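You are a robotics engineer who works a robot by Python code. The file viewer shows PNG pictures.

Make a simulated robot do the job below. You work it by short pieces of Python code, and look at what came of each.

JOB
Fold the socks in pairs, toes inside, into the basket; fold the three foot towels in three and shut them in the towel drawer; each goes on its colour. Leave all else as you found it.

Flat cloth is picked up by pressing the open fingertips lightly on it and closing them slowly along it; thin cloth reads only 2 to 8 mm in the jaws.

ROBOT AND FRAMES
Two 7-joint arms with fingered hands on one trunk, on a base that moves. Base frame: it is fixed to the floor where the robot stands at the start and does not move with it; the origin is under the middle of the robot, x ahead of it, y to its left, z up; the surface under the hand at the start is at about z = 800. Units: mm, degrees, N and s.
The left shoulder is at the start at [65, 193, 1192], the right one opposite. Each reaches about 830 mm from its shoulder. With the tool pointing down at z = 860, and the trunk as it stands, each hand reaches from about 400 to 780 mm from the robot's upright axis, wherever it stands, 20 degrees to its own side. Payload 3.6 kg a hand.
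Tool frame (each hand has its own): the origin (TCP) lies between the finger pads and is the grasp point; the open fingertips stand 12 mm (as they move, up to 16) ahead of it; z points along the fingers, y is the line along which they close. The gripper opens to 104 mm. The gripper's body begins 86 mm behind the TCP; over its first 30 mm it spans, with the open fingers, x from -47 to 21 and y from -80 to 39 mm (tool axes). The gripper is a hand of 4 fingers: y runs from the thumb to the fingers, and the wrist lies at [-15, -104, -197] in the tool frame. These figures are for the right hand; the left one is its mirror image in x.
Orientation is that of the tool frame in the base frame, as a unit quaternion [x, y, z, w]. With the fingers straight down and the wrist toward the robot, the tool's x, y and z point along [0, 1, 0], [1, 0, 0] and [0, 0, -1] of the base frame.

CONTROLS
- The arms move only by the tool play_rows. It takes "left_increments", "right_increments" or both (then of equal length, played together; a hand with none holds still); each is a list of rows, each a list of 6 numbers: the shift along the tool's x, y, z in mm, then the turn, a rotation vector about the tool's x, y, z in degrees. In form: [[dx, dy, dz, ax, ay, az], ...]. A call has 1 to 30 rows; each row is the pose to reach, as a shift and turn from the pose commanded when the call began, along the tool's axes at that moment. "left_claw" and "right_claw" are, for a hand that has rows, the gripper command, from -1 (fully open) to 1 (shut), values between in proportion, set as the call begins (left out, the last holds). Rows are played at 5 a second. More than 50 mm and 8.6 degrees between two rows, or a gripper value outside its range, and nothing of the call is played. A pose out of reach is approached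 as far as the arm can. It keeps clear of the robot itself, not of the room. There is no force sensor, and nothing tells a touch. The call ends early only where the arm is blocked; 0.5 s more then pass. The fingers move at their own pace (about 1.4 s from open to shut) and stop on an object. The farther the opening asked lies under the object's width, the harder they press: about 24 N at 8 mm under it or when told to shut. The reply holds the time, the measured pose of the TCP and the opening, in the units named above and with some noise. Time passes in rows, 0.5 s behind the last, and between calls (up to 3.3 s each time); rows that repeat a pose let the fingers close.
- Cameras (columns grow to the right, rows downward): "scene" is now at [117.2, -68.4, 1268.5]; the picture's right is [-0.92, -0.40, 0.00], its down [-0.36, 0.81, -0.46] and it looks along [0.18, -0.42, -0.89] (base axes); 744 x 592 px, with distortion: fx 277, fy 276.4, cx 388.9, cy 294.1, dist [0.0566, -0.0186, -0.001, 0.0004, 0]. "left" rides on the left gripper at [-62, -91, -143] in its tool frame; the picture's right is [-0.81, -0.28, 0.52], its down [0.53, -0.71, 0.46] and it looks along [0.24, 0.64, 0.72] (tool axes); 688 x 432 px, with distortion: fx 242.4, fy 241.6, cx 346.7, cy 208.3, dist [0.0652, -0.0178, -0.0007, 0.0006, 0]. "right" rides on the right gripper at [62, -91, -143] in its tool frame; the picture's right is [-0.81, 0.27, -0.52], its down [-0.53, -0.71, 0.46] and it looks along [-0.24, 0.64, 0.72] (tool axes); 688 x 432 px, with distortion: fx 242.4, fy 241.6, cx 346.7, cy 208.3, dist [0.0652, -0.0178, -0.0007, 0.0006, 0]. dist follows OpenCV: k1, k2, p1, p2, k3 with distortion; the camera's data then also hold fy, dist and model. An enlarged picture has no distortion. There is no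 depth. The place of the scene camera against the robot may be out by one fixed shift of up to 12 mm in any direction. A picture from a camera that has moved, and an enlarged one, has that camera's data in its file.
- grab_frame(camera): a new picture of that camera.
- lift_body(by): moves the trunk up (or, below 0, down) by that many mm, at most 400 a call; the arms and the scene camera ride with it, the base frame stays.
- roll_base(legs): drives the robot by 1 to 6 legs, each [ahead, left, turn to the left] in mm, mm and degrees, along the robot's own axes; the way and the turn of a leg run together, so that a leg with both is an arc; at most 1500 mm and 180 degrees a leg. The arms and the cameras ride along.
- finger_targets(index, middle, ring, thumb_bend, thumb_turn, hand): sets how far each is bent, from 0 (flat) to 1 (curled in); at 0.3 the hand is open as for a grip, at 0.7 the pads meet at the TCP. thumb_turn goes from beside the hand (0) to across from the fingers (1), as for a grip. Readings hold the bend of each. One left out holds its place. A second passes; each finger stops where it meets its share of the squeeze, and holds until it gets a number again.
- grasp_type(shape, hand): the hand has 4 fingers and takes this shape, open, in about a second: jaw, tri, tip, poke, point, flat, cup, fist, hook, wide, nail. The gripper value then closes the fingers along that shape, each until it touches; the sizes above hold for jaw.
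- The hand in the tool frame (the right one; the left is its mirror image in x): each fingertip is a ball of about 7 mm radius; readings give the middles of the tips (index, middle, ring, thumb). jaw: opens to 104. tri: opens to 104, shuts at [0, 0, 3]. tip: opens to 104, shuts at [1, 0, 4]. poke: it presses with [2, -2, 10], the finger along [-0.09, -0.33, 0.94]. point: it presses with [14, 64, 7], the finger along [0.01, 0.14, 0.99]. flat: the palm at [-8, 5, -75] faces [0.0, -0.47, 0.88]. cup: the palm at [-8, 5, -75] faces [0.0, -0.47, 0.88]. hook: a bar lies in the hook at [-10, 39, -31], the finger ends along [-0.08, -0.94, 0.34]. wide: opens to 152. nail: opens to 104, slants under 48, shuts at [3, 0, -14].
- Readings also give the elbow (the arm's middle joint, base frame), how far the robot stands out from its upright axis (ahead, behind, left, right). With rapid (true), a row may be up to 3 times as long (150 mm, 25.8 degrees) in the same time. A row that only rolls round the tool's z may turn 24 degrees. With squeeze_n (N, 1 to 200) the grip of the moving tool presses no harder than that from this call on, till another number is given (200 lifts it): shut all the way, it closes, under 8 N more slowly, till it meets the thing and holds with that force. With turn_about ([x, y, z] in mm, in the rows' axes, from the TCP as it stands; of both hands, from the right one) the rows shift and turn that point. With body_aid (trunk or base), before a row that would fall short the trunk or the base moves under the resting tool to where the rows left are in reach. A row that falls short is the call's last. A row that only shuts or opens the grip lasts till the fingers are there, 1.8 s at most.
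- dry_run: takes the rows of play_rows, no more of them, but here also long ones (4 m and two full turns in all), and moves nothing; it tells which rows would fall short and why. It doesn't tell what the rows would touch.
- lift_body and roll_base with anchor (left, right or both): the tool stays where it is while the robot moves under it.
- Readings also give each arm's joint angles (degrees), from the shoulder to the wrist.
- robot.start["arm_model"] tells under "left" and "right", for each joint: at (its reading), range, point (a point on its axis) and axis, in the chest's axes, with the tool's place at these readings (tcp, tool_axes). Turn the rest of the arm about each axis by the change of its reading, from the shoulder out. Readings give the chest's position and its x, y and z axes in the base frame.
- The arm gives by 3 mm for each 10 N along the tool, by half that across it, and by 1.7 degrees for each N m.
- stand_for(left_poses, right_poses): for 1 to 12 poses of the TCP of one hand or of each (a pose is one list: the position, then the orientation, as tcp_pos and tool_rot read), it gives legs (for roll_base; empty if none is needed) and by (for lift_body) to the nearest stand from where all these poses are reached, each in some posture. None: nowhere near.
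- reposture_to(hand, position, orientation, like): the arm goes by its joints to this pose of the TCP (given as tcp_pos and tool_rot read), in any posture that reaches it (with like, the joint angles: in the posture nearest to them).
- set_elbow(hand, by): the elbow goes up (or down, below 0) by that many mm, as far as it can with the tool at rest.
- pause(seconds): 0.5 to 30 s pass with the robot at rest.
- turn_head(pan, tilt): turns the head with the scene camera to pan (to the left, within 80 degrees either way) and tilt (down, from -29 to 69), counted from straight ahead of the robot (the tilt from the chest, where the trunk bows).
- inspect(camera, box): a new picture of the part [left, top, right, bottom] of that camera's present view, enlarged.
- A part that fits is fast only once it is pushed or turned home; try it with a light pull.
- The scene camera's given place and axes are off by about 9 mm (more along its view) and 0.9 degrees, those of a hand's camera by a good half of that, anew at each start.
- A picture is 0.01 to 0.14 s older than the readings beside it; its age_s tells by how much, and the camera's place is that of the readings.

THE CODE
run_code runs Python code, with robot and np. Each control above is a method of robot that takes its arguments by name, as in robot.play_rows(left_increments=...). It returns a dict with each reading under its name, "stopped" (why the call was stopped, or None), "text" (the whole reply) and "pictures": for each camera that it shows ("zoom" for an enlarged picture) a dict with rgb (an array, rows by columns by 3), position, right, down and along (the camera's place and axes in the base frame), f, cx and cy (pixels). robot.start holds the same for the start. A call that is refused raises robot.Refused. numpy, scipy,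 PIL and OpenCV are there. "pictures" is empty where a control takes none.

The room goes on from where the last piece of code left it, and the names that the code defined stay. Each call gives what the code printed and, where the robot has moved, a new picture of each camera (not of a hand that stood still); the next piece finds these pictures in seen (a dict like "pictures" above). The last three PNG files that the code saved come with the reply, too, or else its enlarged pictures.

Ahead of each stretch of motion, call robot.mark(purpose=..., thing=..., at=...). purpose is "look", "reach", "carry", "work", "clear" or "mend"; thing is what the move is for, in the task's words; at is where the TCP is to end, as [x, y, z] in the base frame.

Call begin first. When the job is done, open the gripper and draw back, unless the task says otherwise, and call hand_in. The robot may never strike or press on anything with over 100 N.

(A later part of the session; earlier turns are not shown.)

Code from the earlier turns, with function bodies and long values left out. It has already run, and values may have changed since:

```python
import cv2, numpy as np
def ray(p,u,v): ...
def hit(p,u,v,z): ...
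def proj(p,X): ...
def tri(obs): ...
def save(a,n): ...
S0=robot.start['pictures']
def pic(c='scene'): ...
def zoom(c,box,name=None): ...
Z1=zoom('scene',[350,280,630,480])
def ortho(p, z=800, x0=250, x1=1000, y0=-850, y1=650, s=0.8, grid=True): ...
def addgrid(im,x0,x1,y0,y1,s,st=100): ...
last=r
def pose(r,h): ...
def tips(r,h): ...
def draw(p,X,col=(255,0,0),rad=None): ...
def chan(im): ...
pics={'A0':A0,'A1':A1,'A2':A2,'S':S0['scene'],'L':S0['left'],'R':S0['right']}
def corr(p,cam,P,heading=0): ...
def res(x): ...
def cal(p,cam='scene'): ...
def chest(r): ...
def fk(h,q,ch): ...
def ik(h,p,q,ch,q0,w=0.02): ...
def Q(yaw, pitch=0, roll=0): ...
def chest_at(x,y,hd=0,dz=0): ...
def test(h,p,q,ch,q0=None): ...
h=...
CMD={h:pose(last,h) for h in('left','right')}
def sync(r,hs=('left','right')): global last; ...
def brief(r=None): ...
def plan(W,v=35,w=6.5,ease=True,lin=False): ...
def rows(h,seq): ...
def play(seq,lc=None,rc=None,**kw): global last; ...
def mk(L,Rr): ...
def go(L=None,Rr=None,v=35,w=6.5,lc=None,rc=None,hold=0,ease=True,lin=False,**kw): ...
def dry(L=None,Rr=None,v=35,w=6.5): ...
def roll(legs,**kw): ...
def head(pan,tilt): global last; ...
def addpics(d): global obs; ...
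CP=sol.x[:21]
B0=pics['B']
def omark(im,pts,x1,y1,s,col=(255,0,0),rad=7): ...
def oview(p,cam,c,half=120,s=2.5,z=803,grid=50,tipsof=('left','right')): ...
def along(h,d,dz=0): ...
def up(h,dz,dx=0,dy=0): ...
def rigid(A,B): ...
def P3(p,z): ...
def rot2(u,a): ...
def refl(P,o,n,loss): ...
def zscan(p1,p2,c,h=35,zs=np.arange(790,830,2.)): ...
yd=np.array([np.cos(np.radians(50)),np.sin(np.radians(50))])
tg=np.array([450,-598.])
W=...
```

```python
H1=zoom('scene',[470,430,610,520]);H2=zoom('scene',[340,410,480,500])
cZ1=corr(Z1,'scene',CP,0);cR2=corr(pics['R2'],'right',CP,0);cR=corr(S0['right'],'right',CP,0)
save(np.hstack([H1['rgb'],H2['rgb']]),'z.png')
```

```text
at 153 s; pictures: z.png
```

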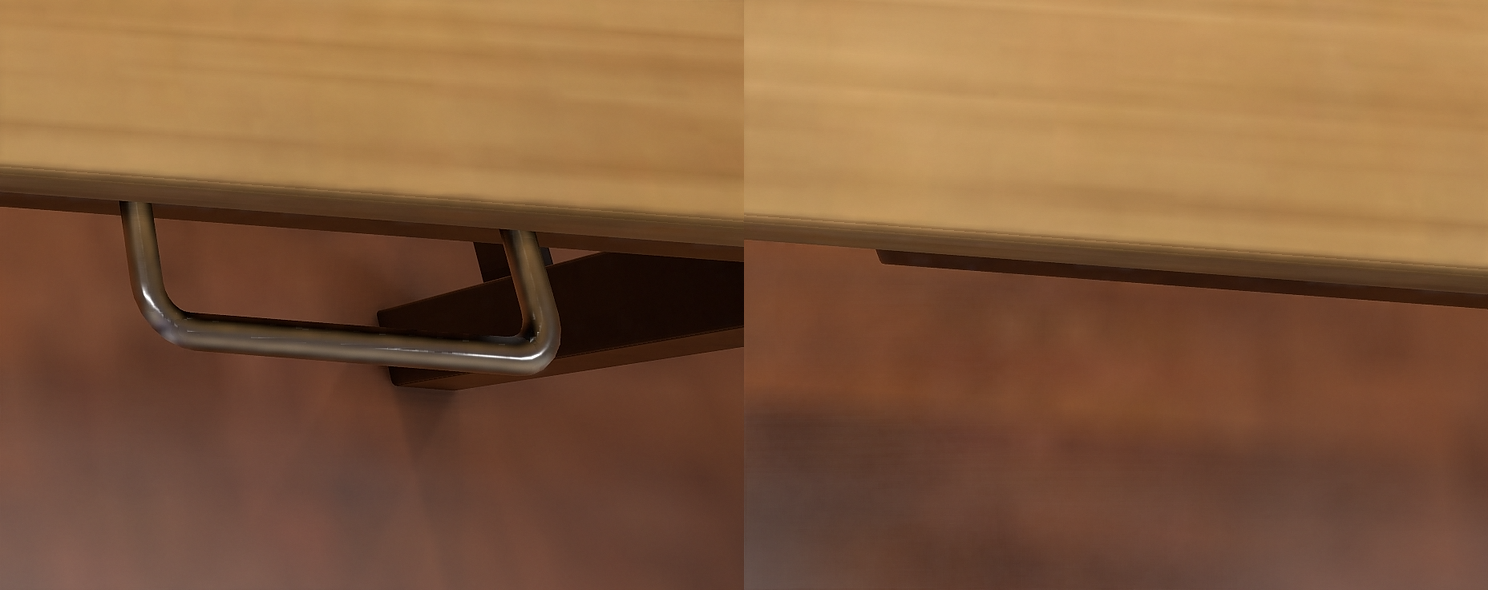

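```python
cH1,cH2=cal(H1),cal(H2)
print('left bend',tri([(cH1,165,322),(cZ1,379,344),(cR,163,257),(cR2,285,353)]))
print('right bend',tri([(cH1,535,355),(cZ1,505,293),(cR,274,317),(cR2,376,410)]))
print('left root',tri([(cR,190,226),(cR2,299,317)]))
print('right root',tri([(cR,294,291),(cR2,386,371)]))
print('front lower left',tri([(cH2,138,264),(cZ1,66,433),(cR2,84,210)]))
for uv in [(0,167),(743,212)]: print(hit(cH1,*uv,800))
for uv in [(0,215),(743,268)]: print(hit(cH2,*uv,800))
print(hit(cal(B0),72,410,800),hit(cal(B0),620,455,800))
```

```text
left bend (array([ 260.86 , -299.612,  714.868]), [1.5004224180085313, 0.5968031750979693, 0.31476025946398173, 1.5067217962568487])
right bend (array([ 251.746, -409.915,  715.906]), [1.3192101589998388, 1.2953779119774536, 2.8064550201169345, 0.8550635632284161])
left root (array([ 295.035, -298.805,  716.171]), [0.18936217816144515, 0.18936217816150094])
right root (array([ 287.069, -420.282,  710.093]), [0.33235727436599494, 0.3323572743659767])
front lower left (array([312.516, -71.721, 663.618]), [0.8096261028792378, 0.1909121983987017, 0.7410226460060161])
[ 288.118 -235.882  800.   ]
[ 276.41  -434.373  800.   ]
[302.003 -42.019 800.   ]
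[ 287.531 -252.349  800.   ]
[351.272 643.02  800.   ] [ 291.682 -197.001  800.   ]
at 153 s; pictures: none, as the robot has not moved
```

```python
TH=-3.7
ux=np.array([np.cos(np.radians(TH)),np.sin(np.radians(TH)),0]);uy=np.array([-ux[1],ux[0],0])
HB=np.array([254,-355,715.])
for pit in (35,45):
  for b in [(-370,-70),(-400,-100)]:
    ch=chest_at(*b,TH);print(b,pit);q0=np.array(last['right_joint angles'])
    for d in (0,180,360): print('  ',test('right',HB-ux*d,Q(TH,pit),ch))
```

```text
(-370, -70) 35
   right [ 254. -355.  715.] err 0.0 q [40. 11. -4. 65. 19. -7. -7.] elbow [-221. -329.  902.]
   right [  74. -343.  715.] err 0.0 q [  6.  10.   3. 100.  16.  -8.  -5.] elbow [-402. -319.  895.]
   right [-105. -332.  715.] err 0.0 q [-25.  11.   4. 113.  15.  11.  -3.] elbow [-543. -316.  980.]
(-400, -100) 35
   right [ 254. -355.  715.] err 0.0 q [46.  5. -2. 57. 15. -5. -9.] elbow [-218. -333.  910.]
   right [  74. -343.  715.] err 0.0 q [ 11.   5.   2.  97.  12. -10.  -7.] elbow [-405. -319.  885.]
   right [-105. -332.  715.] err 0.0 q [-21.   6.   2. 113.  13.   6.  -7.] elbow [-556. -318.  959.]
(-370, -70) 45
   right [ 254. -355.  715.] err 0.0 q [40. 11. -7. 58. 12. 11.  2.] elbow [-222. -331.  902.]
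   right [  74. -343.  715.] err 0.0 q [ 5. 12.  0. 93. 15. 10. -3.] elbow [-404. -324.  897.]
   right [-105. -332.  715.] err 0.0 q [-23.  12.   2. 104.  13.  28.  -1.] elbow [-536. -317.  972.]
(-400, -100) 45
   right [ 254. -355.  715.] err 0.0 q [46.  6. -5. 50.  9. 13. -1.] elbow [-218. -336.  910.]
   right [  74. -343.  715.] err 0.0 q [10.  7. -1. 90. 13.  8. -6.] elbow [-408. -328.  887.]
   right [-105. -332.  715.] err 0.0 q [-19.   8.  -0. 104.  12.  23.  -5.] elbow [-551. -325.  955.]
at 153 s; pictures: none, as the robot has not moved
```

```python
robot.mark(purpose="look", thing="floor behind the robot", at=[464,-582,936])
head(-80,45)
p=cal(pic())
save(ortho(p,0,-1500,500,-2000,600,.4,200),'o1.png')
```

```text
at 155 s; pictures: scene, o1.png
```

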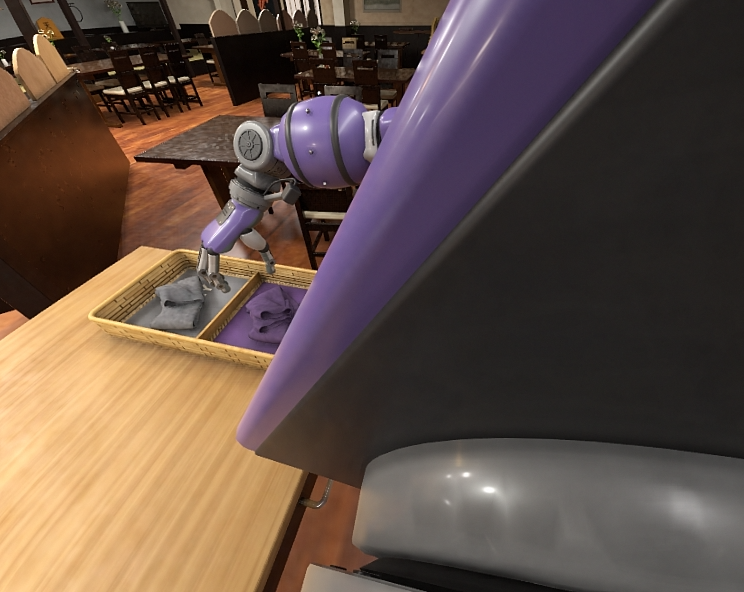

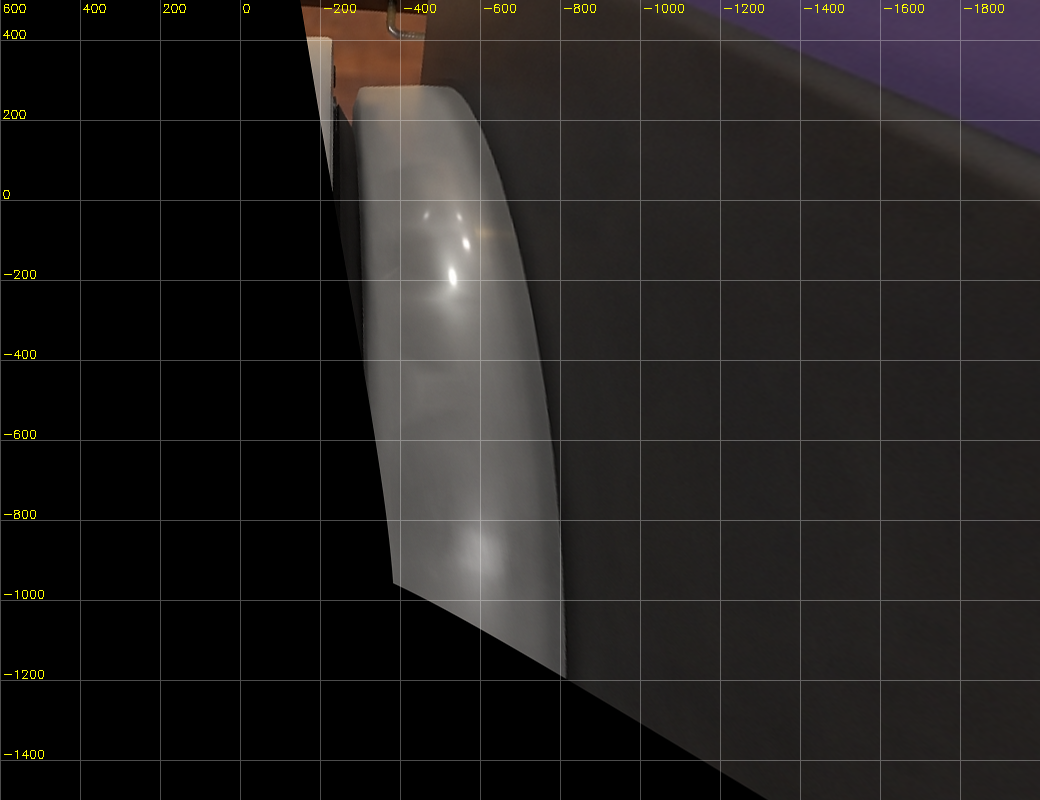

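```python
robot.mark(purpose="reach", thing="towel drawer handle", at=[262,-356,707])
head(-20,52)
roll([[-400,15,-3]])
brief()
qh=Q(TH,40);zt=qh.apply([0,0,1]);HBg=HB+uy*8   # fingers sit to the right of the TCP
go(Rr=[((120,-440,860),Q(18,20)),(HBg-zt*70,qh)],v=40,w=8,rc=0.25)
brief()
b=zoom('right',[240,130,440,350]);z=zoom('scene',[330,230,560,400])
```

```text
t 159.4 stopped None base [-380.8, -86.1, -3.5] chest [-330.9, -88.8, 1200.5]
  left [ 40.6 195.9 900.3] off [0. 0. 0.] rot 0.0 gap 39.7 elbow [-286.4, 374.0, 1037.3] q [15, 60, 13, 120, 79, -70, -24]
  right [  36.1 -574.7  935.1] off [0. 0. 0.] rot 0.0 gap 66.6 elbow [-309.6, -594.1, 1178.1] q [56, 88, -38, 86, 121, -59, -60]
t 162.0 stopped None base [-381.1, -86.1, -3.5] chest [-330.9, -89.0, 1200.2]
  left [ 40.5 195.8 900.4] off [-0.1 -0.1  0.1] rot 0.2 gap 39.7 elbow [-285.7, 375.8, 1037.7] q [15, 60, 13, 120, 79, -70, -24]
  right [ 211.7 -346.2  770. ] off [ 2.1 -2.1  1.4] rot 0.1 gap 38.1 elbow [-285.4, -354.7, 890.0] q [29, 13, -7, 87, -15, -13, 29]
at 162 s; pictures: scene, right, left, 200_zoom.png, 201_zoom.png
```

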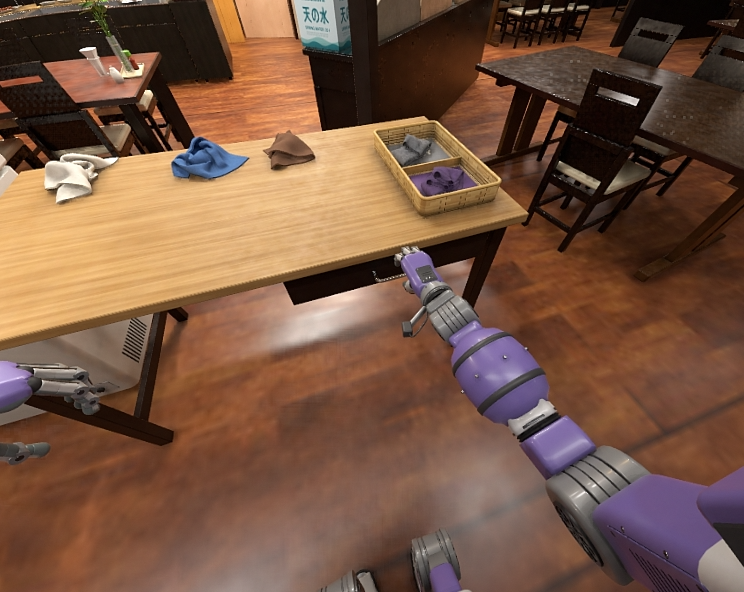

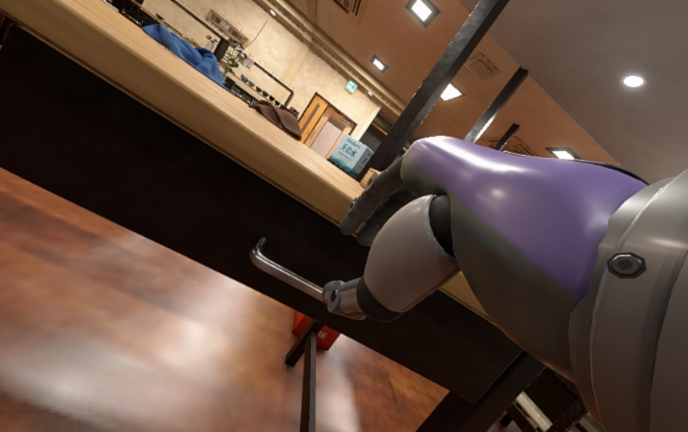

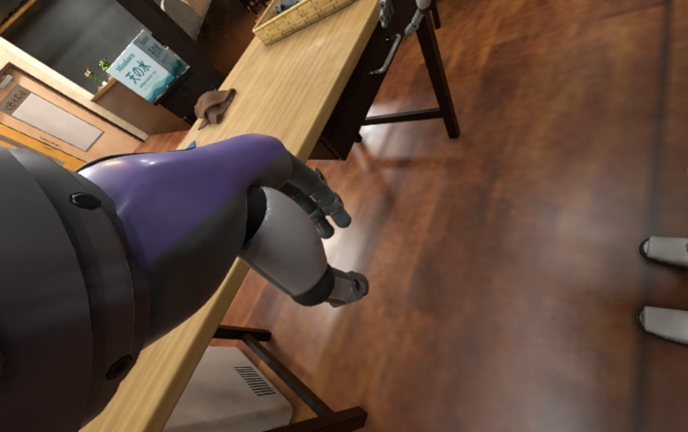

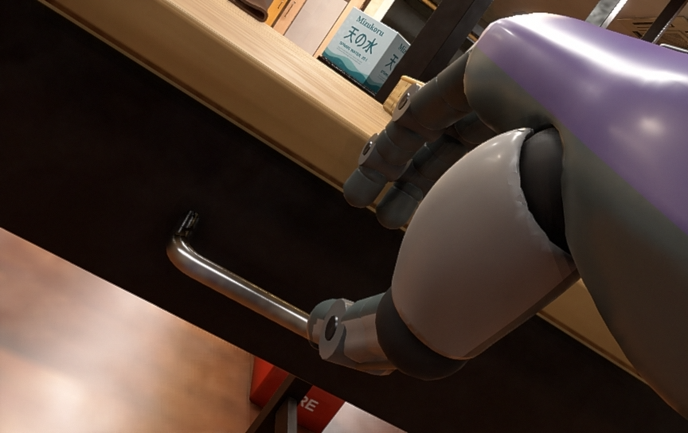

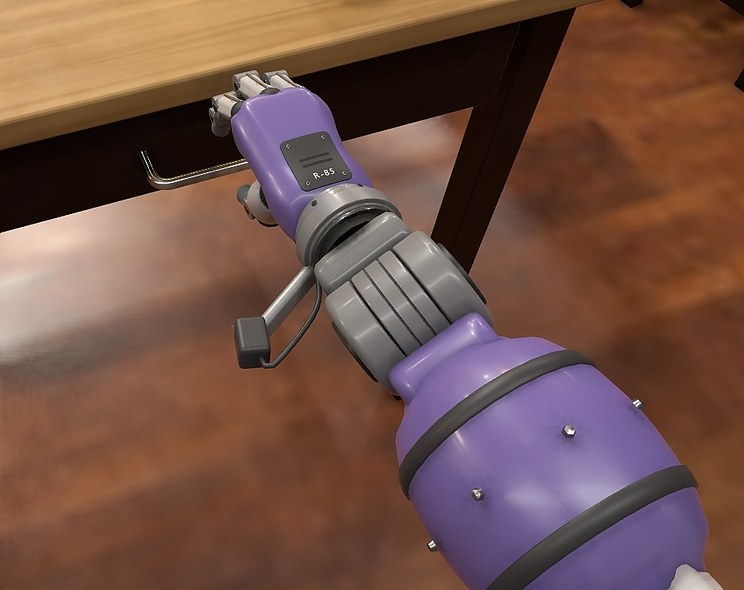

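```python
cb,cz=cal(b,'right'),cal(z)
X,e=tri([(cb,178,252),(cz,156,183),(cH1,165,322),(cZ1,379,344)]);print(X,e)
print(hit(cb,290,315,715),hit(cz,225,170,715))
qh=Q(TH,50);zt=qh.apply([0,0,1])
go(Rr=[(HBg-zt*30,qh),(HBg+zt*6,qh)],v=[18,12],rc=0.42)
brief();print(tips(last,'right'))
b=zoom('right',[240,150,440,350])
```

```text
[ 260.167 -299.064  713.395] [0.6954332221837652, 2.4853858404955087, 1.518170890847826, 0.7900017814077142]
[ 250.05  -356.107  715.   ] [ 249.429 -353.256  715.   ]
t 163.8 stopped None base [-381.1, -86.1, -3.5] chest [-330.8, -88.9, 1200.2]
  left [ 40.5 195.9 900.2] off [-0.1  0.  -0.1] rot 0.1 gap 39.7 elbow [-285.4, 376.4, 1038.7] q [15, 60, 13, 120, 79, -70, -24]
  right [ 259.2 -347.8  712.6] off [ 0.1 -0.5  1.5] rot 0.2 gap 28.9 elbow [-207.8, -302.0, 902.4] q [43, 1, 8, 49, -22, 22, 19]
[[ 277.836 -342.926  726.357]
 [ 275.566 -359.819  726.74 ]
 [ 271.848 -377.427  730.122]
 [ 246.877 -347.747  692.773]]
at 164 s; pictures: scene, right, 204_zoom.png
```

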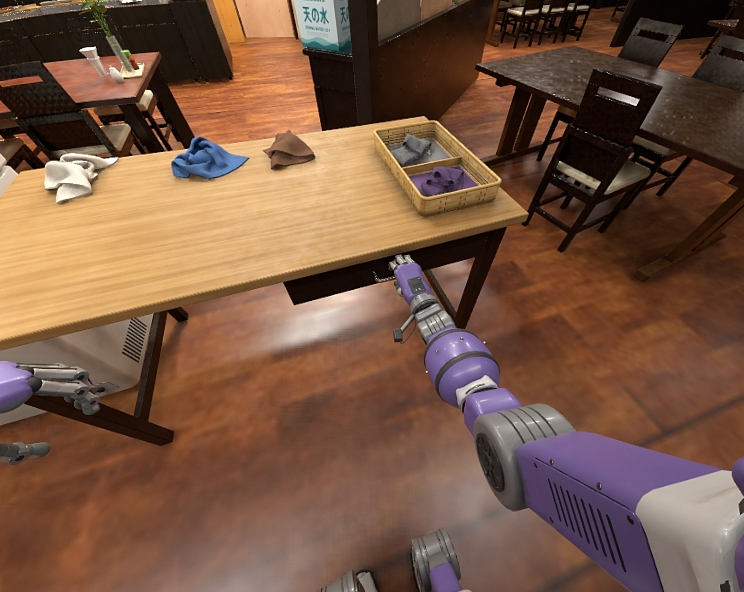

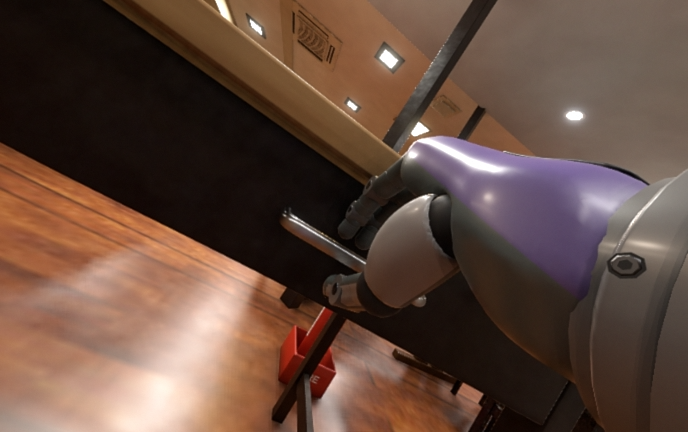

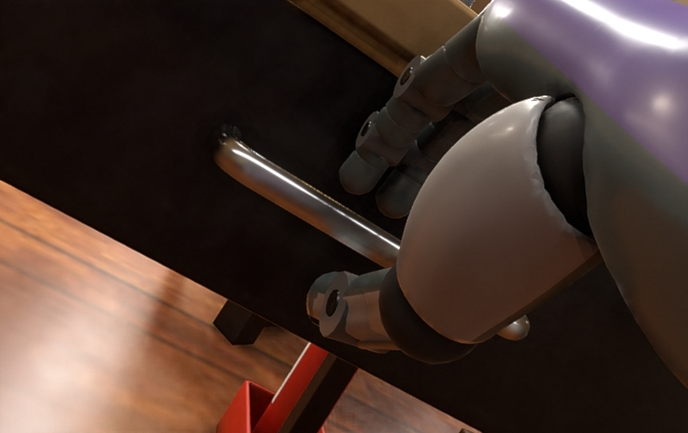

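```python
go(Rr=[(CMD['right'][0],None)],rc=1,hold=3,ease=False,squeeze_n=22)
brief();print(tips(last,'right'))
robot.mark(purpose="work", thing="pull the towel drawer open", at=list(map(float,HBg-ux*300)))
G0=CMD['right'][0].copy()
go(Rr=[(G0-ux*20,None),(G0-ux*200,None)],v=[10,22],lin=True)
brief()
```

```text
t 166.0 stopped None base [-381.1, -86.1, -3.5] chest [-329.5, -88.9, 1200.2]
  left [ 41.4 195.5 900.1] off [ 0.8 -0.4 -0.2] rot 0.1 gap 39.7 elbow [-287.5, 374.6, 1036.0] q [15, 60, 13, 120, 79, -70, -24]
  right [ 259.8 -346.3  708.1] off [ 0.7  1.  -3. ] rot 0.4 gap 0.0 elbow [-204.6, -299.9, 902.8] q [44, 1, 8, 48, -22, 22, 19]
[[ 265.022 -341.709  708.505]
 [ 261.509 -356.222  708.501]
 [ 260.184 -374.475  710.256]
 [ 256.703 -345.911  701.956]]
t 168.9 stopped None base [-381.1, -86.1, -3.5] chest [-329.6, -88.9, 1200.2]
  left [ 41.3 195.5 899.9] off [ 0.7 -0.4 -0.4] rot 0.2 gap 39.7 elbow [-287.5, 374.6, 1036.0] q [15, 60, 13, 120, 79, -70, -24]
  right [  60.5 -334.1  707.1] off [ 1.   0.3 -4. ] rot 0.6 gap 0.0 elbow [-410.6, -285.9, 891.9] q [5, 1, 7, 89, -20, 20, 21]
at 169 s; pictures: scene, right
```

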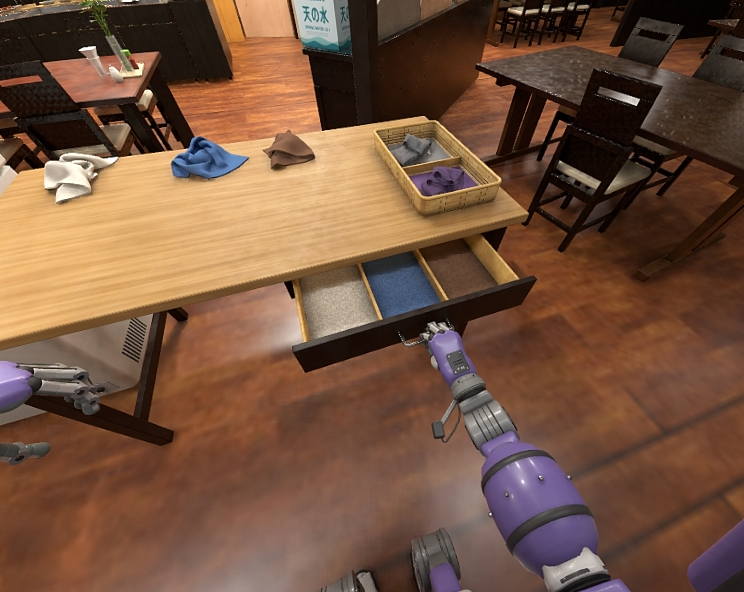

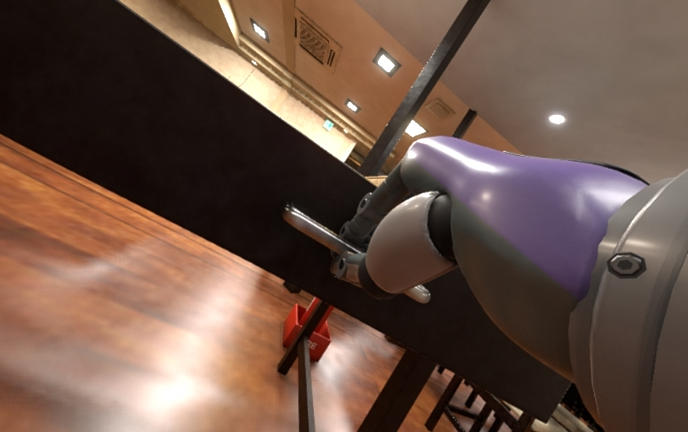

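```python
G0[2]-=2
d=200
for st in (40,20,20):
    d+=st
    go(Rr=[(G0-ux*d,None)],v=14,ease=False)
    off=(pose(last,'right')[0]-CMD['right'][0])@ux;print(d,round(off,1),last['right_finger_gap'])
    if off>3.5: break
z=zoom('scene',[270,220,570,420])
```

```text
240 1.3 0.0
260 0.6 0.0
280 1.5 0.0
at 172 s; pictures: scene, right, 212_zoom.png
```

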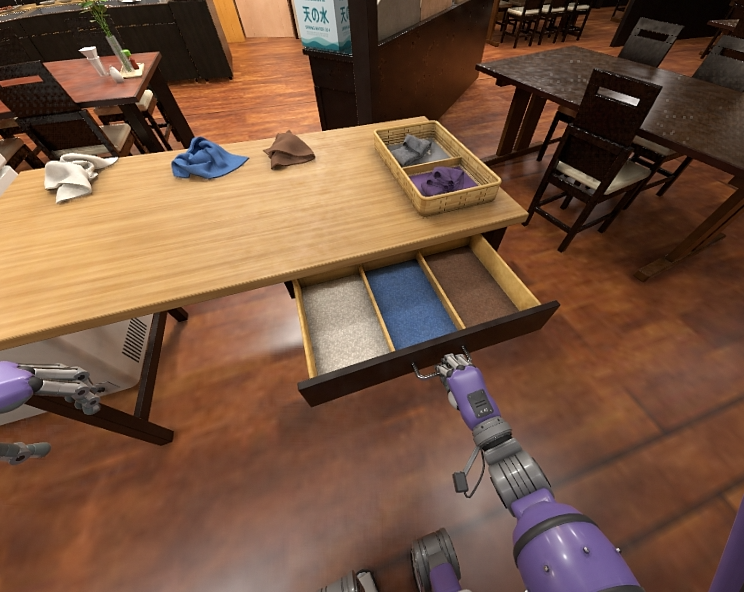

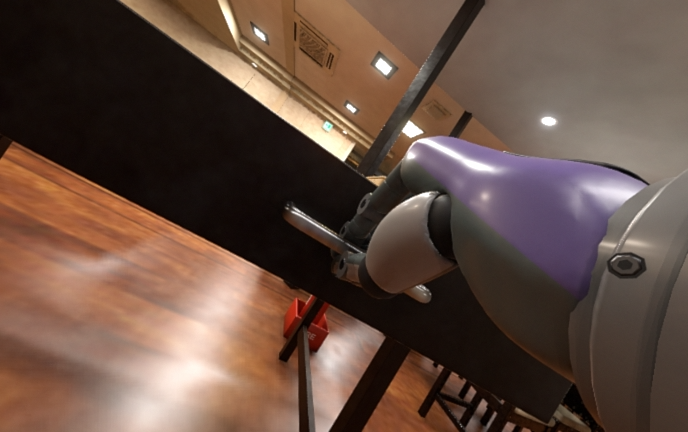

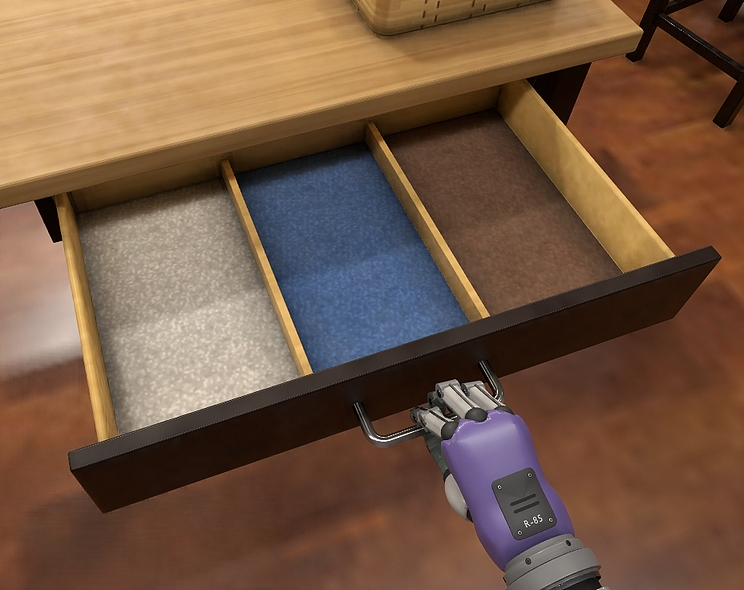

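```python
cz=cal(z)
def tf(p): p=np.array(p,float);return np.array([p@ux,p@uy,p[2]]).round(0)
for nm,uv,zz in [('floor BL',(80,213),675),('floor BR',(497,108),675),('front top L',(70,452),768),('front top R',(712,246),768),('front bot L',(105,512),663),('div1 back',(225,162),720),('div2 back',(371,124),720),('div1 floor',(222,178),675),('div2 floor',(366,143),675),('table edge',(100,168),800),('table edge',(600,38),800),('wall L',(60,195),755),('wall R',(527,80),755)]:
    print(nm,hit(cz,*uv,zz).round(0),tf(hit(cz,*uv,zz)))
```

```text
floor BL [ 354. -106.  675.] [360. -83. 675.]
floor BR [ 315. -627.  675.] [ 355. -605.  675.]
front top L [ 43. -54. 768.] [ 47. -51. 768.]
front top R [   2. -625.  768.] [  42. -624.  768.]
front bot L [ 30. -53. 663.] [ 34. -51. 663.]
div1 back [ 321. -270.  720.] [ 338. -248.  720.]
div2 back [ 311. -443.  720.] [ 339. -422.  720.]
div1 floor [ 341. -269.  675.] [ 357. -246.  675.]
div2 floor [ 325. -447.  675.] [ 353. -426.  675.]
table edge [ 285. -141.  800.] [ 294. -122.  800.]
table edge [ 259. -690.  800.] [ 303. -672.  800.]
wall L [311. -97. 755.] [317. -76. 755.]
wall R [ 272. -618.  755.] [ 312. -599.  755.]
at 172 s; pictures: none, as the robot has not moved
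```

```python
for st in (15,13,13,13):
    d+=st
    go(Rr=[(G0-ux*d,None)],v=8,ease=False)
    off=(pose(last,'right')[0]-CMD['right'][0])@ux;print(d,round(off,1),last['right_finger_gap'])
    if off>3.5: break
brief();print(tips(last,'right'))
z=zoom('scene',[270,220,590,440])
```

```text
295 1.2 0.0
308 1.9 0.0
321 2.2 0.0
334 0.9 0.0
t 174.9 stopped None base [-381.1, -86.1, -3.5] chest [-331.1, -89.2, 1200.6]
  left [ 41.2 195.9 900. ] off [ 0.6  0.  -0.3] rot 0.0 gap 39.7 elbow [-286.4, 373.0, 1040.3] q [15, 60, 13, 120, 79, -70, -24]
  right [ -73.2 -324.4  707.3] off [ 1.   1.4 -1.8] rot 0.4 gap 0.0 elbow [-510.6, -270.9, 940.3] q [-15, 0, 8, 97, -13, 32, 16]
[[ -68.291 -319.484  705.62 ]
 [ -72.489 -335.863  706.782]
 [ -74.523 -352.069  709.398]
 [ -77.513 -324.246  701.126]]
at 175 s; pictures: scene, right, 218_zoom.png
```

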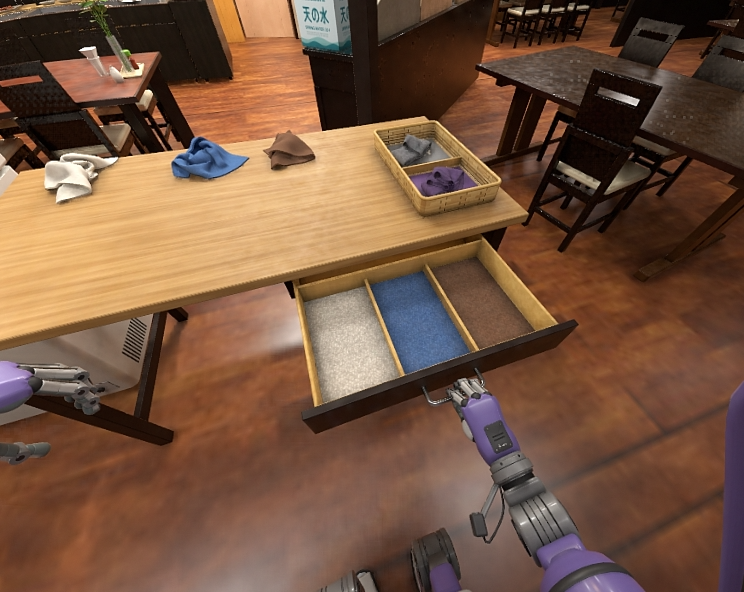

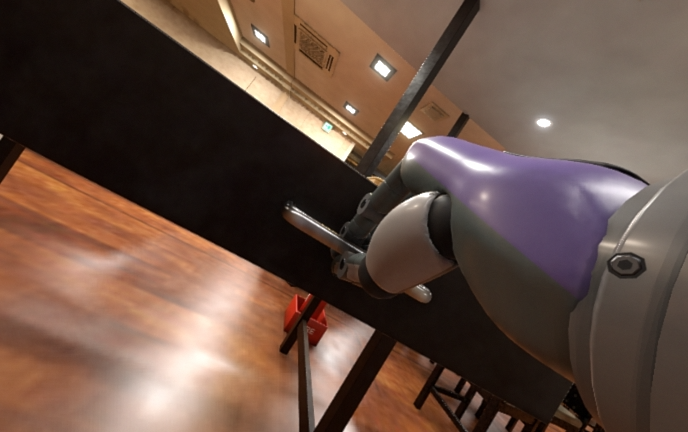

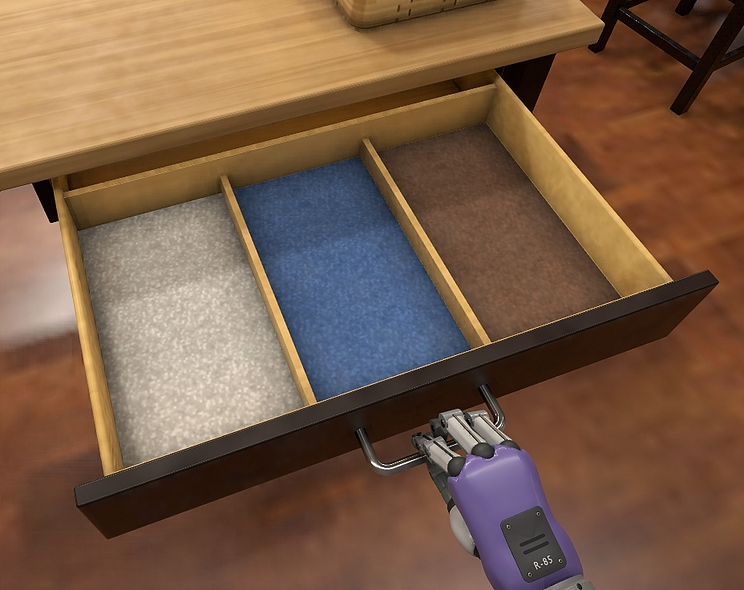

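```python
for st in (13,13):
    d+=st
    go(Rr=[(G0-ux*d,None)],v=8,ease=False)
    off=(pose(last,'right')[0]-CMD['right'][0])@ux;print(d,round(off,1),last['right_finger_gap'])
    if off>3.5: break
Hopen=pose(last,'right')[0].copy();DOPEN=d
robot.mark(purpose="clear", thing="towel drawer handle", at=[-110,-330,900])
sync(last,['right'])
go(Rr=[(Hopen+np.array([0,0,2]),None)],rc=0.35,hold=2,ease=False)
go(Rr=[(Hopen-zt*45,None),(Hopen-zt*50+np.array([0,0,60]),Q(TH+5,35)),((0,-330,905),Q(20,10))],v=[18,30,40],w=8)
brief()
D1=zoom('scene',[270,220,600,450])
```

```text
347 10.8 0.0
t 178.9 stopped None base [-381.2, -86.0, -3.5] chest [-331.1, -89.4, 1200.4]
  left [ 41.  195.8 901.3] off [ 0.4 -0.1  1. ] rot 0.1 gap 39.7 elbow [-286.8, 378.8, 1037.0] q [15, 60, 13, 120, 79, -70, -24]
  right [-109.1 -323.7  835.6] off [-109.1    6.3  -69.4] rot 21.5 gap 35.9 elbow [-558.0, -423.9, 1041.0] q [-36, 29, 8, 144, -5, -18, 28]
at 179 s; pictures: scene, right, 223_zoom.png
```

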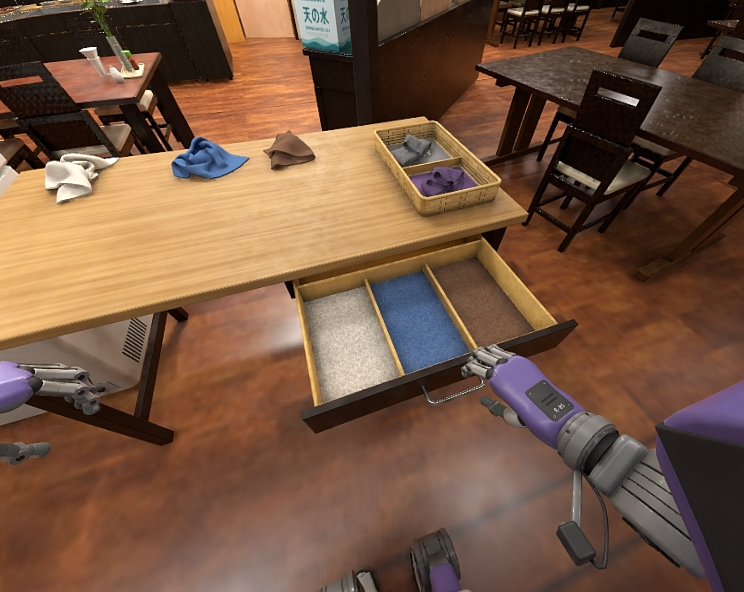

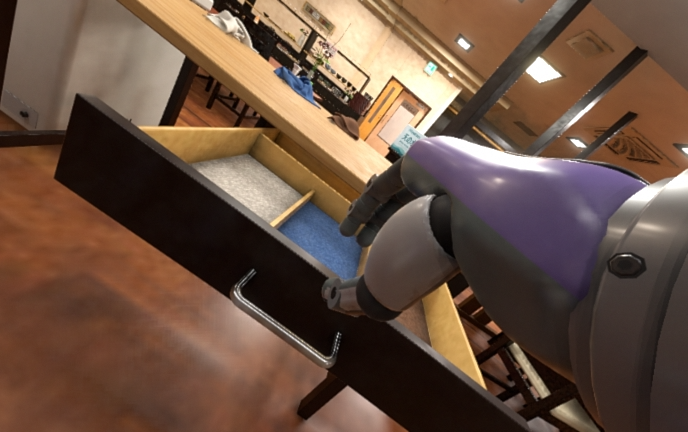

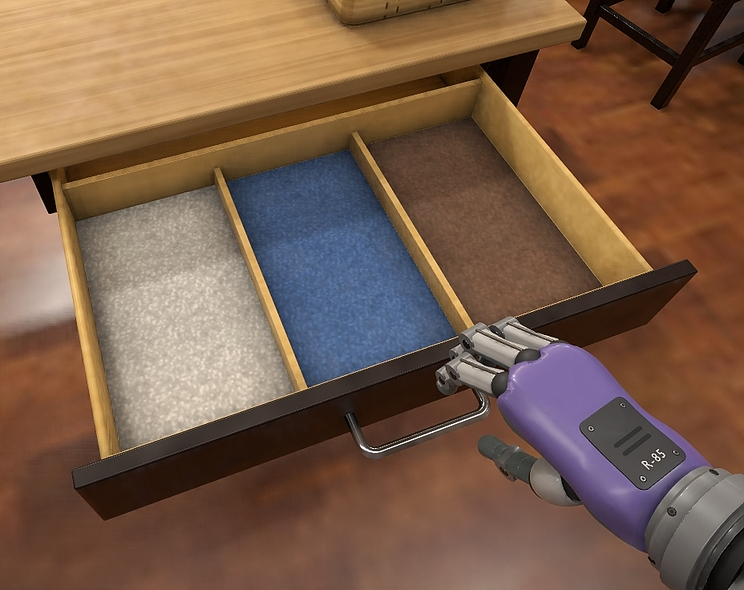

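```python
print(last['text'][:600])
sync(last,['right'])
_play=play
def play(seq,lc=None,rc=None,tol=14,**kw):
    global last
    N=len(next(iter(seq.values())));k=int(np.ceil(N/30));ch=int(np.ceil(N/k))
    for i in range(0,N,ch):
        a={h+'_increments':rows(h,seq[h][i:i+ch]) for h in seq}
        if i==0:
            if lc is not None: a['left_claw']=float(lc)
            if rc is not None: a['right_claw']=float(rc)
        r=robot.play_rows(**a,**kw);last=r
        for h in seq: CMD[h]=seq[h][i:i+ch][-1]
        bad=any(np.linalg.norm(pose(r,h)[0]-CMD[h][0])>tol or np.degrees((pose(r,h)[1]*CMD[h][1].inv()).magnitude())>5 for h in seq)
        if r['stopped'] or bad:
            print('STOPPED',r['stopped'],r['text'][:400]);brief(r);sync(r,list(seq));raise RuntimeError('stopped')
    return r
D2=zoom('right',[60,80,380,300])
save(np.hstack([cv2.copyMakeBorder(D2['rgb'],0,D1['rgb'].shape[0]-D2['rgb'].shape[0],0,0,0),D1['rgb']]),'z.png')
```

```text
time_s: 178.9
left_tcp_pos: [41.0, 195.8, 901.3]
left_tool_rot: [0.933, 0.36, -0.001, 0.001]
left_finger_gap: 39.7
left_shape: jaw
left_bend: [0.55, 0.55, 0.55, 0.55, 1.0]
left_fingertips: [[-6.5, 27.1, 3.6], [10.6, 26.3, 3.7], [26.8, 26.3, 0.8], [0.9, -27.7, 2.0]]
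left_joint angles: [14.8, 60.0, 12.9, 120.4, 79.1, -70.3, -24.4]
left_elbow: [-286.8, 378.8, 1037.0]
right_tcp_pos: [-109.1, -323.7, 835.6]
right_tool_rot: [0.641, 0.73, 0.175, 0.16]
right_finger_gap: 35.9
right_shape: jaw
right_bend: [0.57, 0.57, 0.57, 0.55, 1.0]
right_fingertips: [[6.0, 24.2, 4.0], [-10.8, 24.0, 3.9], [-28.5, 24.2
at 179 s; pictures: z.png
```

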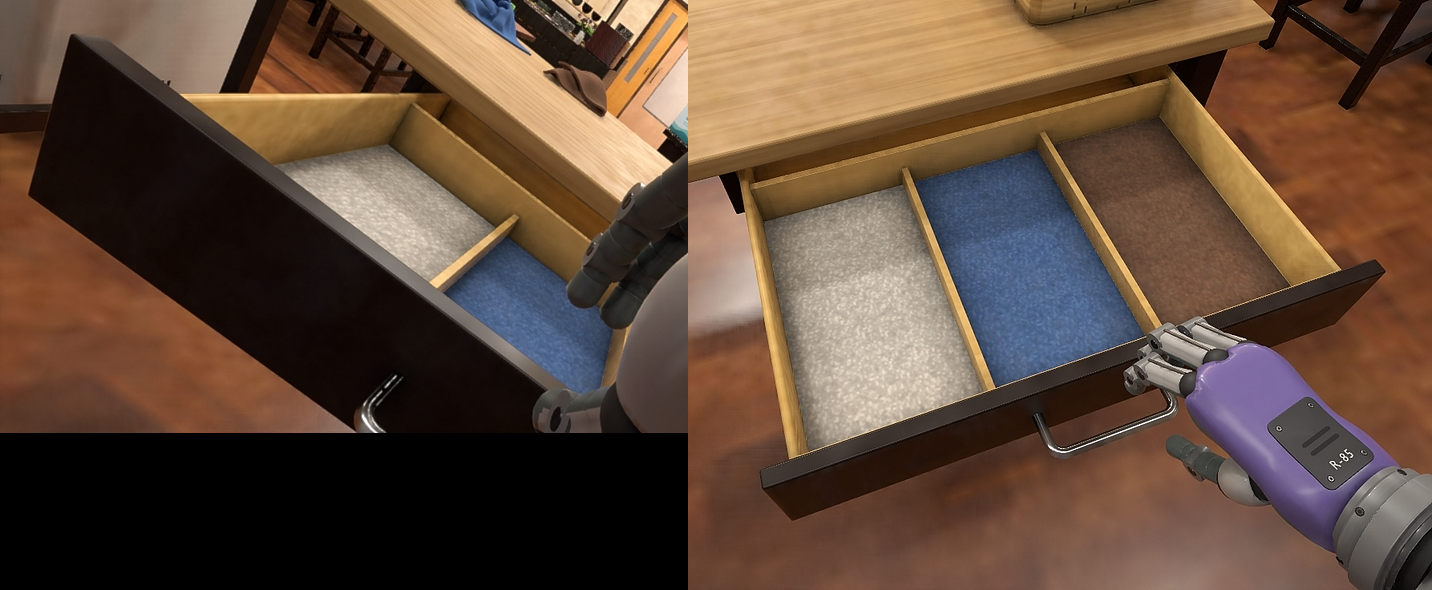

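```python
print(last['text'][-500:])
c1,c2=cal(D1),cal(D2,'right')
for nm,u1,u2 in [('floor BL',(76,220),(388,145)),('back top L',(65,187),(413,106)),('div1 top back',(217,170),(515,217)),('front outer top L',(75,486),(72,36)),('front bot L',(106,520),(29,193))]:
    X,e=tri([(c1,*u1),(c2,*u2)]);print(nm,tf(X),np.round(e,1))
for nm,uv,zz in [('floor BR',(471,117),672),('div2 top back',(354,133),702),('div1 front',(304,388),702),('div2 front',(470,327),702),('inner front L',(72,471),765),('inner front R',(686,260),765),('wallL front',(108,456),742),('wallR front',(648,270),742)]:
    print(nm,tf(hit(c1,*uv,zz)))
```

```text
right hand out of reach, approached as far as the arm can: row 7 (row 7: joint 4 at its end (1 is at the shoulder); short by 12.0 mm and 3.0 degrees)
right joints allow a turn about the tool's z of: [0.0, -50.0]
trunk travel left (down, up): [-423.0, 113.0]
robot x, y, heading: [-381.2, -86.0, -3.5]
stands out: [469.0, 260.0, 541.0, 419.0]
chest position: [-331.1, -89.4, 1200.4]
chest axes: [[0.8959, -0.0545, -0.4408], [0.0607, 0.9982, 0.0], [0.44, -0.0267, 0.8976]]
head pan, tilt: [-20.0, 52.0]
floor BL [306. -79. 677.] [0. 0.]
back top L [307. -81. 735.] [0. 0.]
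div1 top back [ 300. -251.  706.] [0.3 0.3]
front outer top L [-18. -49. 766.] [0.4 0.4]
front bot L [-22. -51. 667.] [0.1 0.1]
floor BR [ 304. -604.  672.]
div2 top back [ 304. -430.  702.]
div1 front [  18. -251.  702.]
div2 front [  21. -428.  702.]
inner front L [ -6. -48. 765.]
inner front R [ -10. -624.  765.]
wallL front [  4. -73. 742.]
wallR front [   2. -603.  742.]
at 179 s; pictures: none, as the robot has not moved
```

```python
def T(u,v,z=0): return ux*u+uy*v+np.array([0,0,z])
def base_uv():
    x,y,h=last['robot x, y, heading'];return tf([x,y,0])[:2],h
def leg_to(u,v,hd=TH):
    x,y,h=last['robot x, y, heading'];d=T(u,v)[:2]-np.array([x,y]);c,s_=np.cos(np.radians(h)),np.sin(np.radians(h))
    return [d[0]*c+d[1]*s_,-d[0]*s_+d[1]*c,hd-h]
robot.mark(purpose="reach", thing="white foot towel", at=[820,440,860])
go(Rr=[((-20,-340,880),Q(25,20)),((50,-370,910),Q(35,5))],v=40,w=8)
(bu,bv),h=base_uv();print(bu,bv,h)
l1=leg_to(-265,300);roll([l1,[385,0,0]])
head(0,48)
brief();print(base_uv())
W1=zoom('scene',[240,170,420,290])
```

```text
STOPPED None time_s: 179.6
left_tcp_pos: [41.0, 195.7, 901.2]
left_tool_rot: [0.933, 0.36, 0.0, 0.001]
left_finger_gap: 39.7
left_shape: jaw
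left_bend: [0.55, 0.55, 0.55, 0.55, 1.0]
left_fingertips: [[-6.5, 27.1, 3.6], [10.6, 26.3, 3.7], [26.8, 26.3, 0.8], [0.9, -27.7, 2.0]]
left_joint angles: [14.8, 60.0, 12.9, 120.4, 79.1, -70.3, -24.4]
left_elbow: [-287.8, 374.2, 1036.6]
right_tcp_pos: [-99.3, -325.6, 839.8
t 179.6 stopped None base [-381.1, -86.1, -3.5] chest [-331.2, -89.4, 1200.4]
  left [ 41.  195.7 901.2] off [ 0.4 -0.2  0.9] rot 0.0 gap 39.7 elbow [-287.8, 374.2, 1036.6] q [15, 60, 13, 120, 79, -70, -24]
  right [ -99.3 -325.6  839.8] off [-149.3   44.4  -70.2] rot 33.5 gap 35.9 elbow [-545.3, -443.9, 1041.1] q [-34, 34, 9, 144, -2, -20, 28]
Traceback (most recent call last):
  File "code72", line 9, in <module>
    go(Rr=[((-20,-340,880),Q(25,20)),((50,-370,910),Q(35,5))],v=40,w=8)
    ~~^^^^^^^^^^^^^^^^^^^^^^^^^^^^^^^^^^^^^^^^^^^^^^^^^^^^^^^^^^^^^^^^^
  File "code12", line 64, in go
    return play(seq,lc,rc,**kw)
  File "code70", line 17, in play
    print('STOPPED',r['stopped'],r['text'][:400]);brief(r);sync(r,list(seq));raise RuntimeError('stopped')
                                                                             ^^^^^^^^^^^^^^^^^^^^^^^^^^^^^
RuntimeError: stopped
at 180 s; pictures: scene, right
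```

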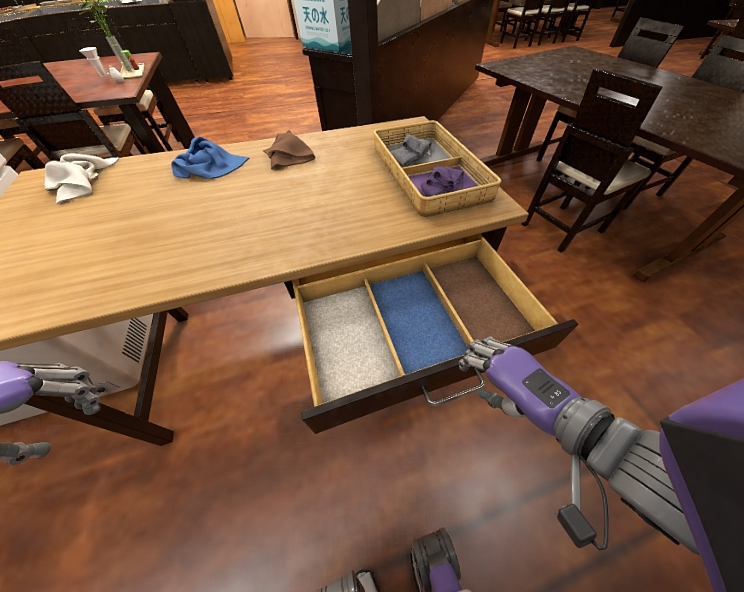

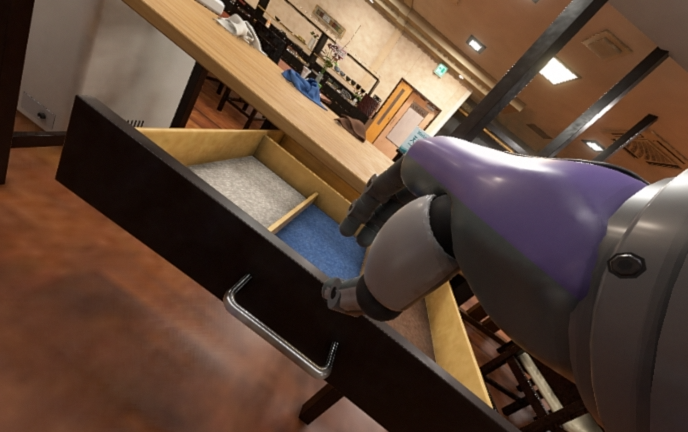

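```python
def ok(L=None,Rr=None,v=35,w=6.5,quiet=False):
    seq=plan(mk(L,Rr),v,w);N=len(next(iter(seq.values())))
    idx=np.unique(np.linspace(0,N-1,min(N,30)).round().astype(int))
    r=robot.dry_run(**{h+'_increments':rows(h,[seq[h][i] for i in idx]) for h in seq})
    g='every row is in reach' in r['text']
    if not g and not quiet: print(r['text'])
    return g
q0=CMD['right'][1]
W=[((0,-335,845),q0),((100,-360,905),Q(35,8))]
assert ok(Rr=W)
go(Rr=W,v=40,w=8)
(bu,bv),h=base_uv();print(bu,bv,h)
l1=leg_to(-265,300);roll([l1,[385,0,0]])
head(0,48)
brief();print(base_uv())
```

```text
-375.0 -111.0 -3.5
t 189.3 stopped None base [140.8, 299.2, -3.5] chest [189.2, 295.8, 1200.5]
  left [559.4 582.7 900.4] off [0.  0.  0.2] rot 0.2 gap 39.7 elbow [229.3, 761.4, 1037.5] q [15, 60, 13, 120, 79, -70, -24]
  right [623.2  26.5 905.4] off [0.  0.  0.2] rot 0.0 gap 35.9 elbow [263.6, -180.5, 1076.4] q [51, 66, -31, 112, 74, -50, -8]
(array([121., 308.]), -3.5)
at 189 s; pictures: scene, right, left
```

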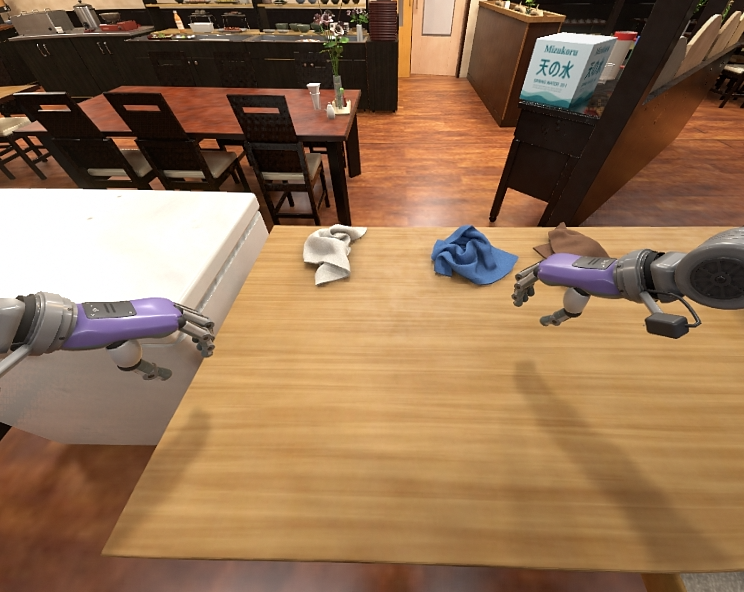

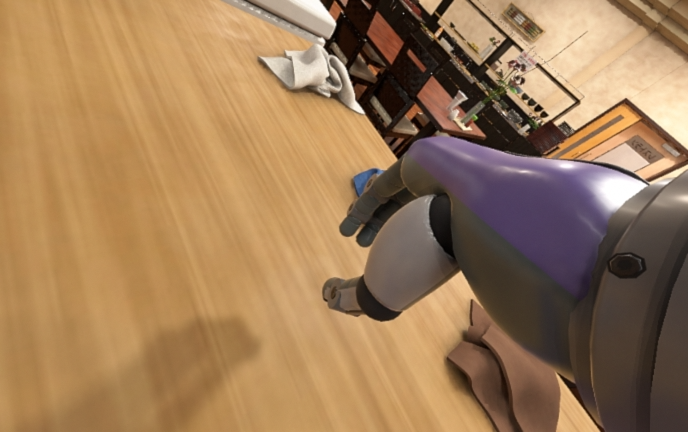

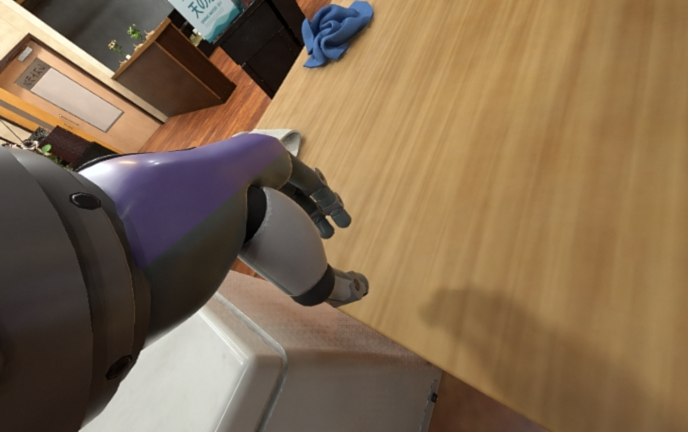

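```python
W1=zoom('scene',[285,210,385,295]);W2=zoom('right',[250,30,375,125]);Bz=zoom('scene',[420,212,530,295])
```

```text
at 189 s; pictures: 233_zoom.png, 234_zoom.png, 235_zoom.png
```

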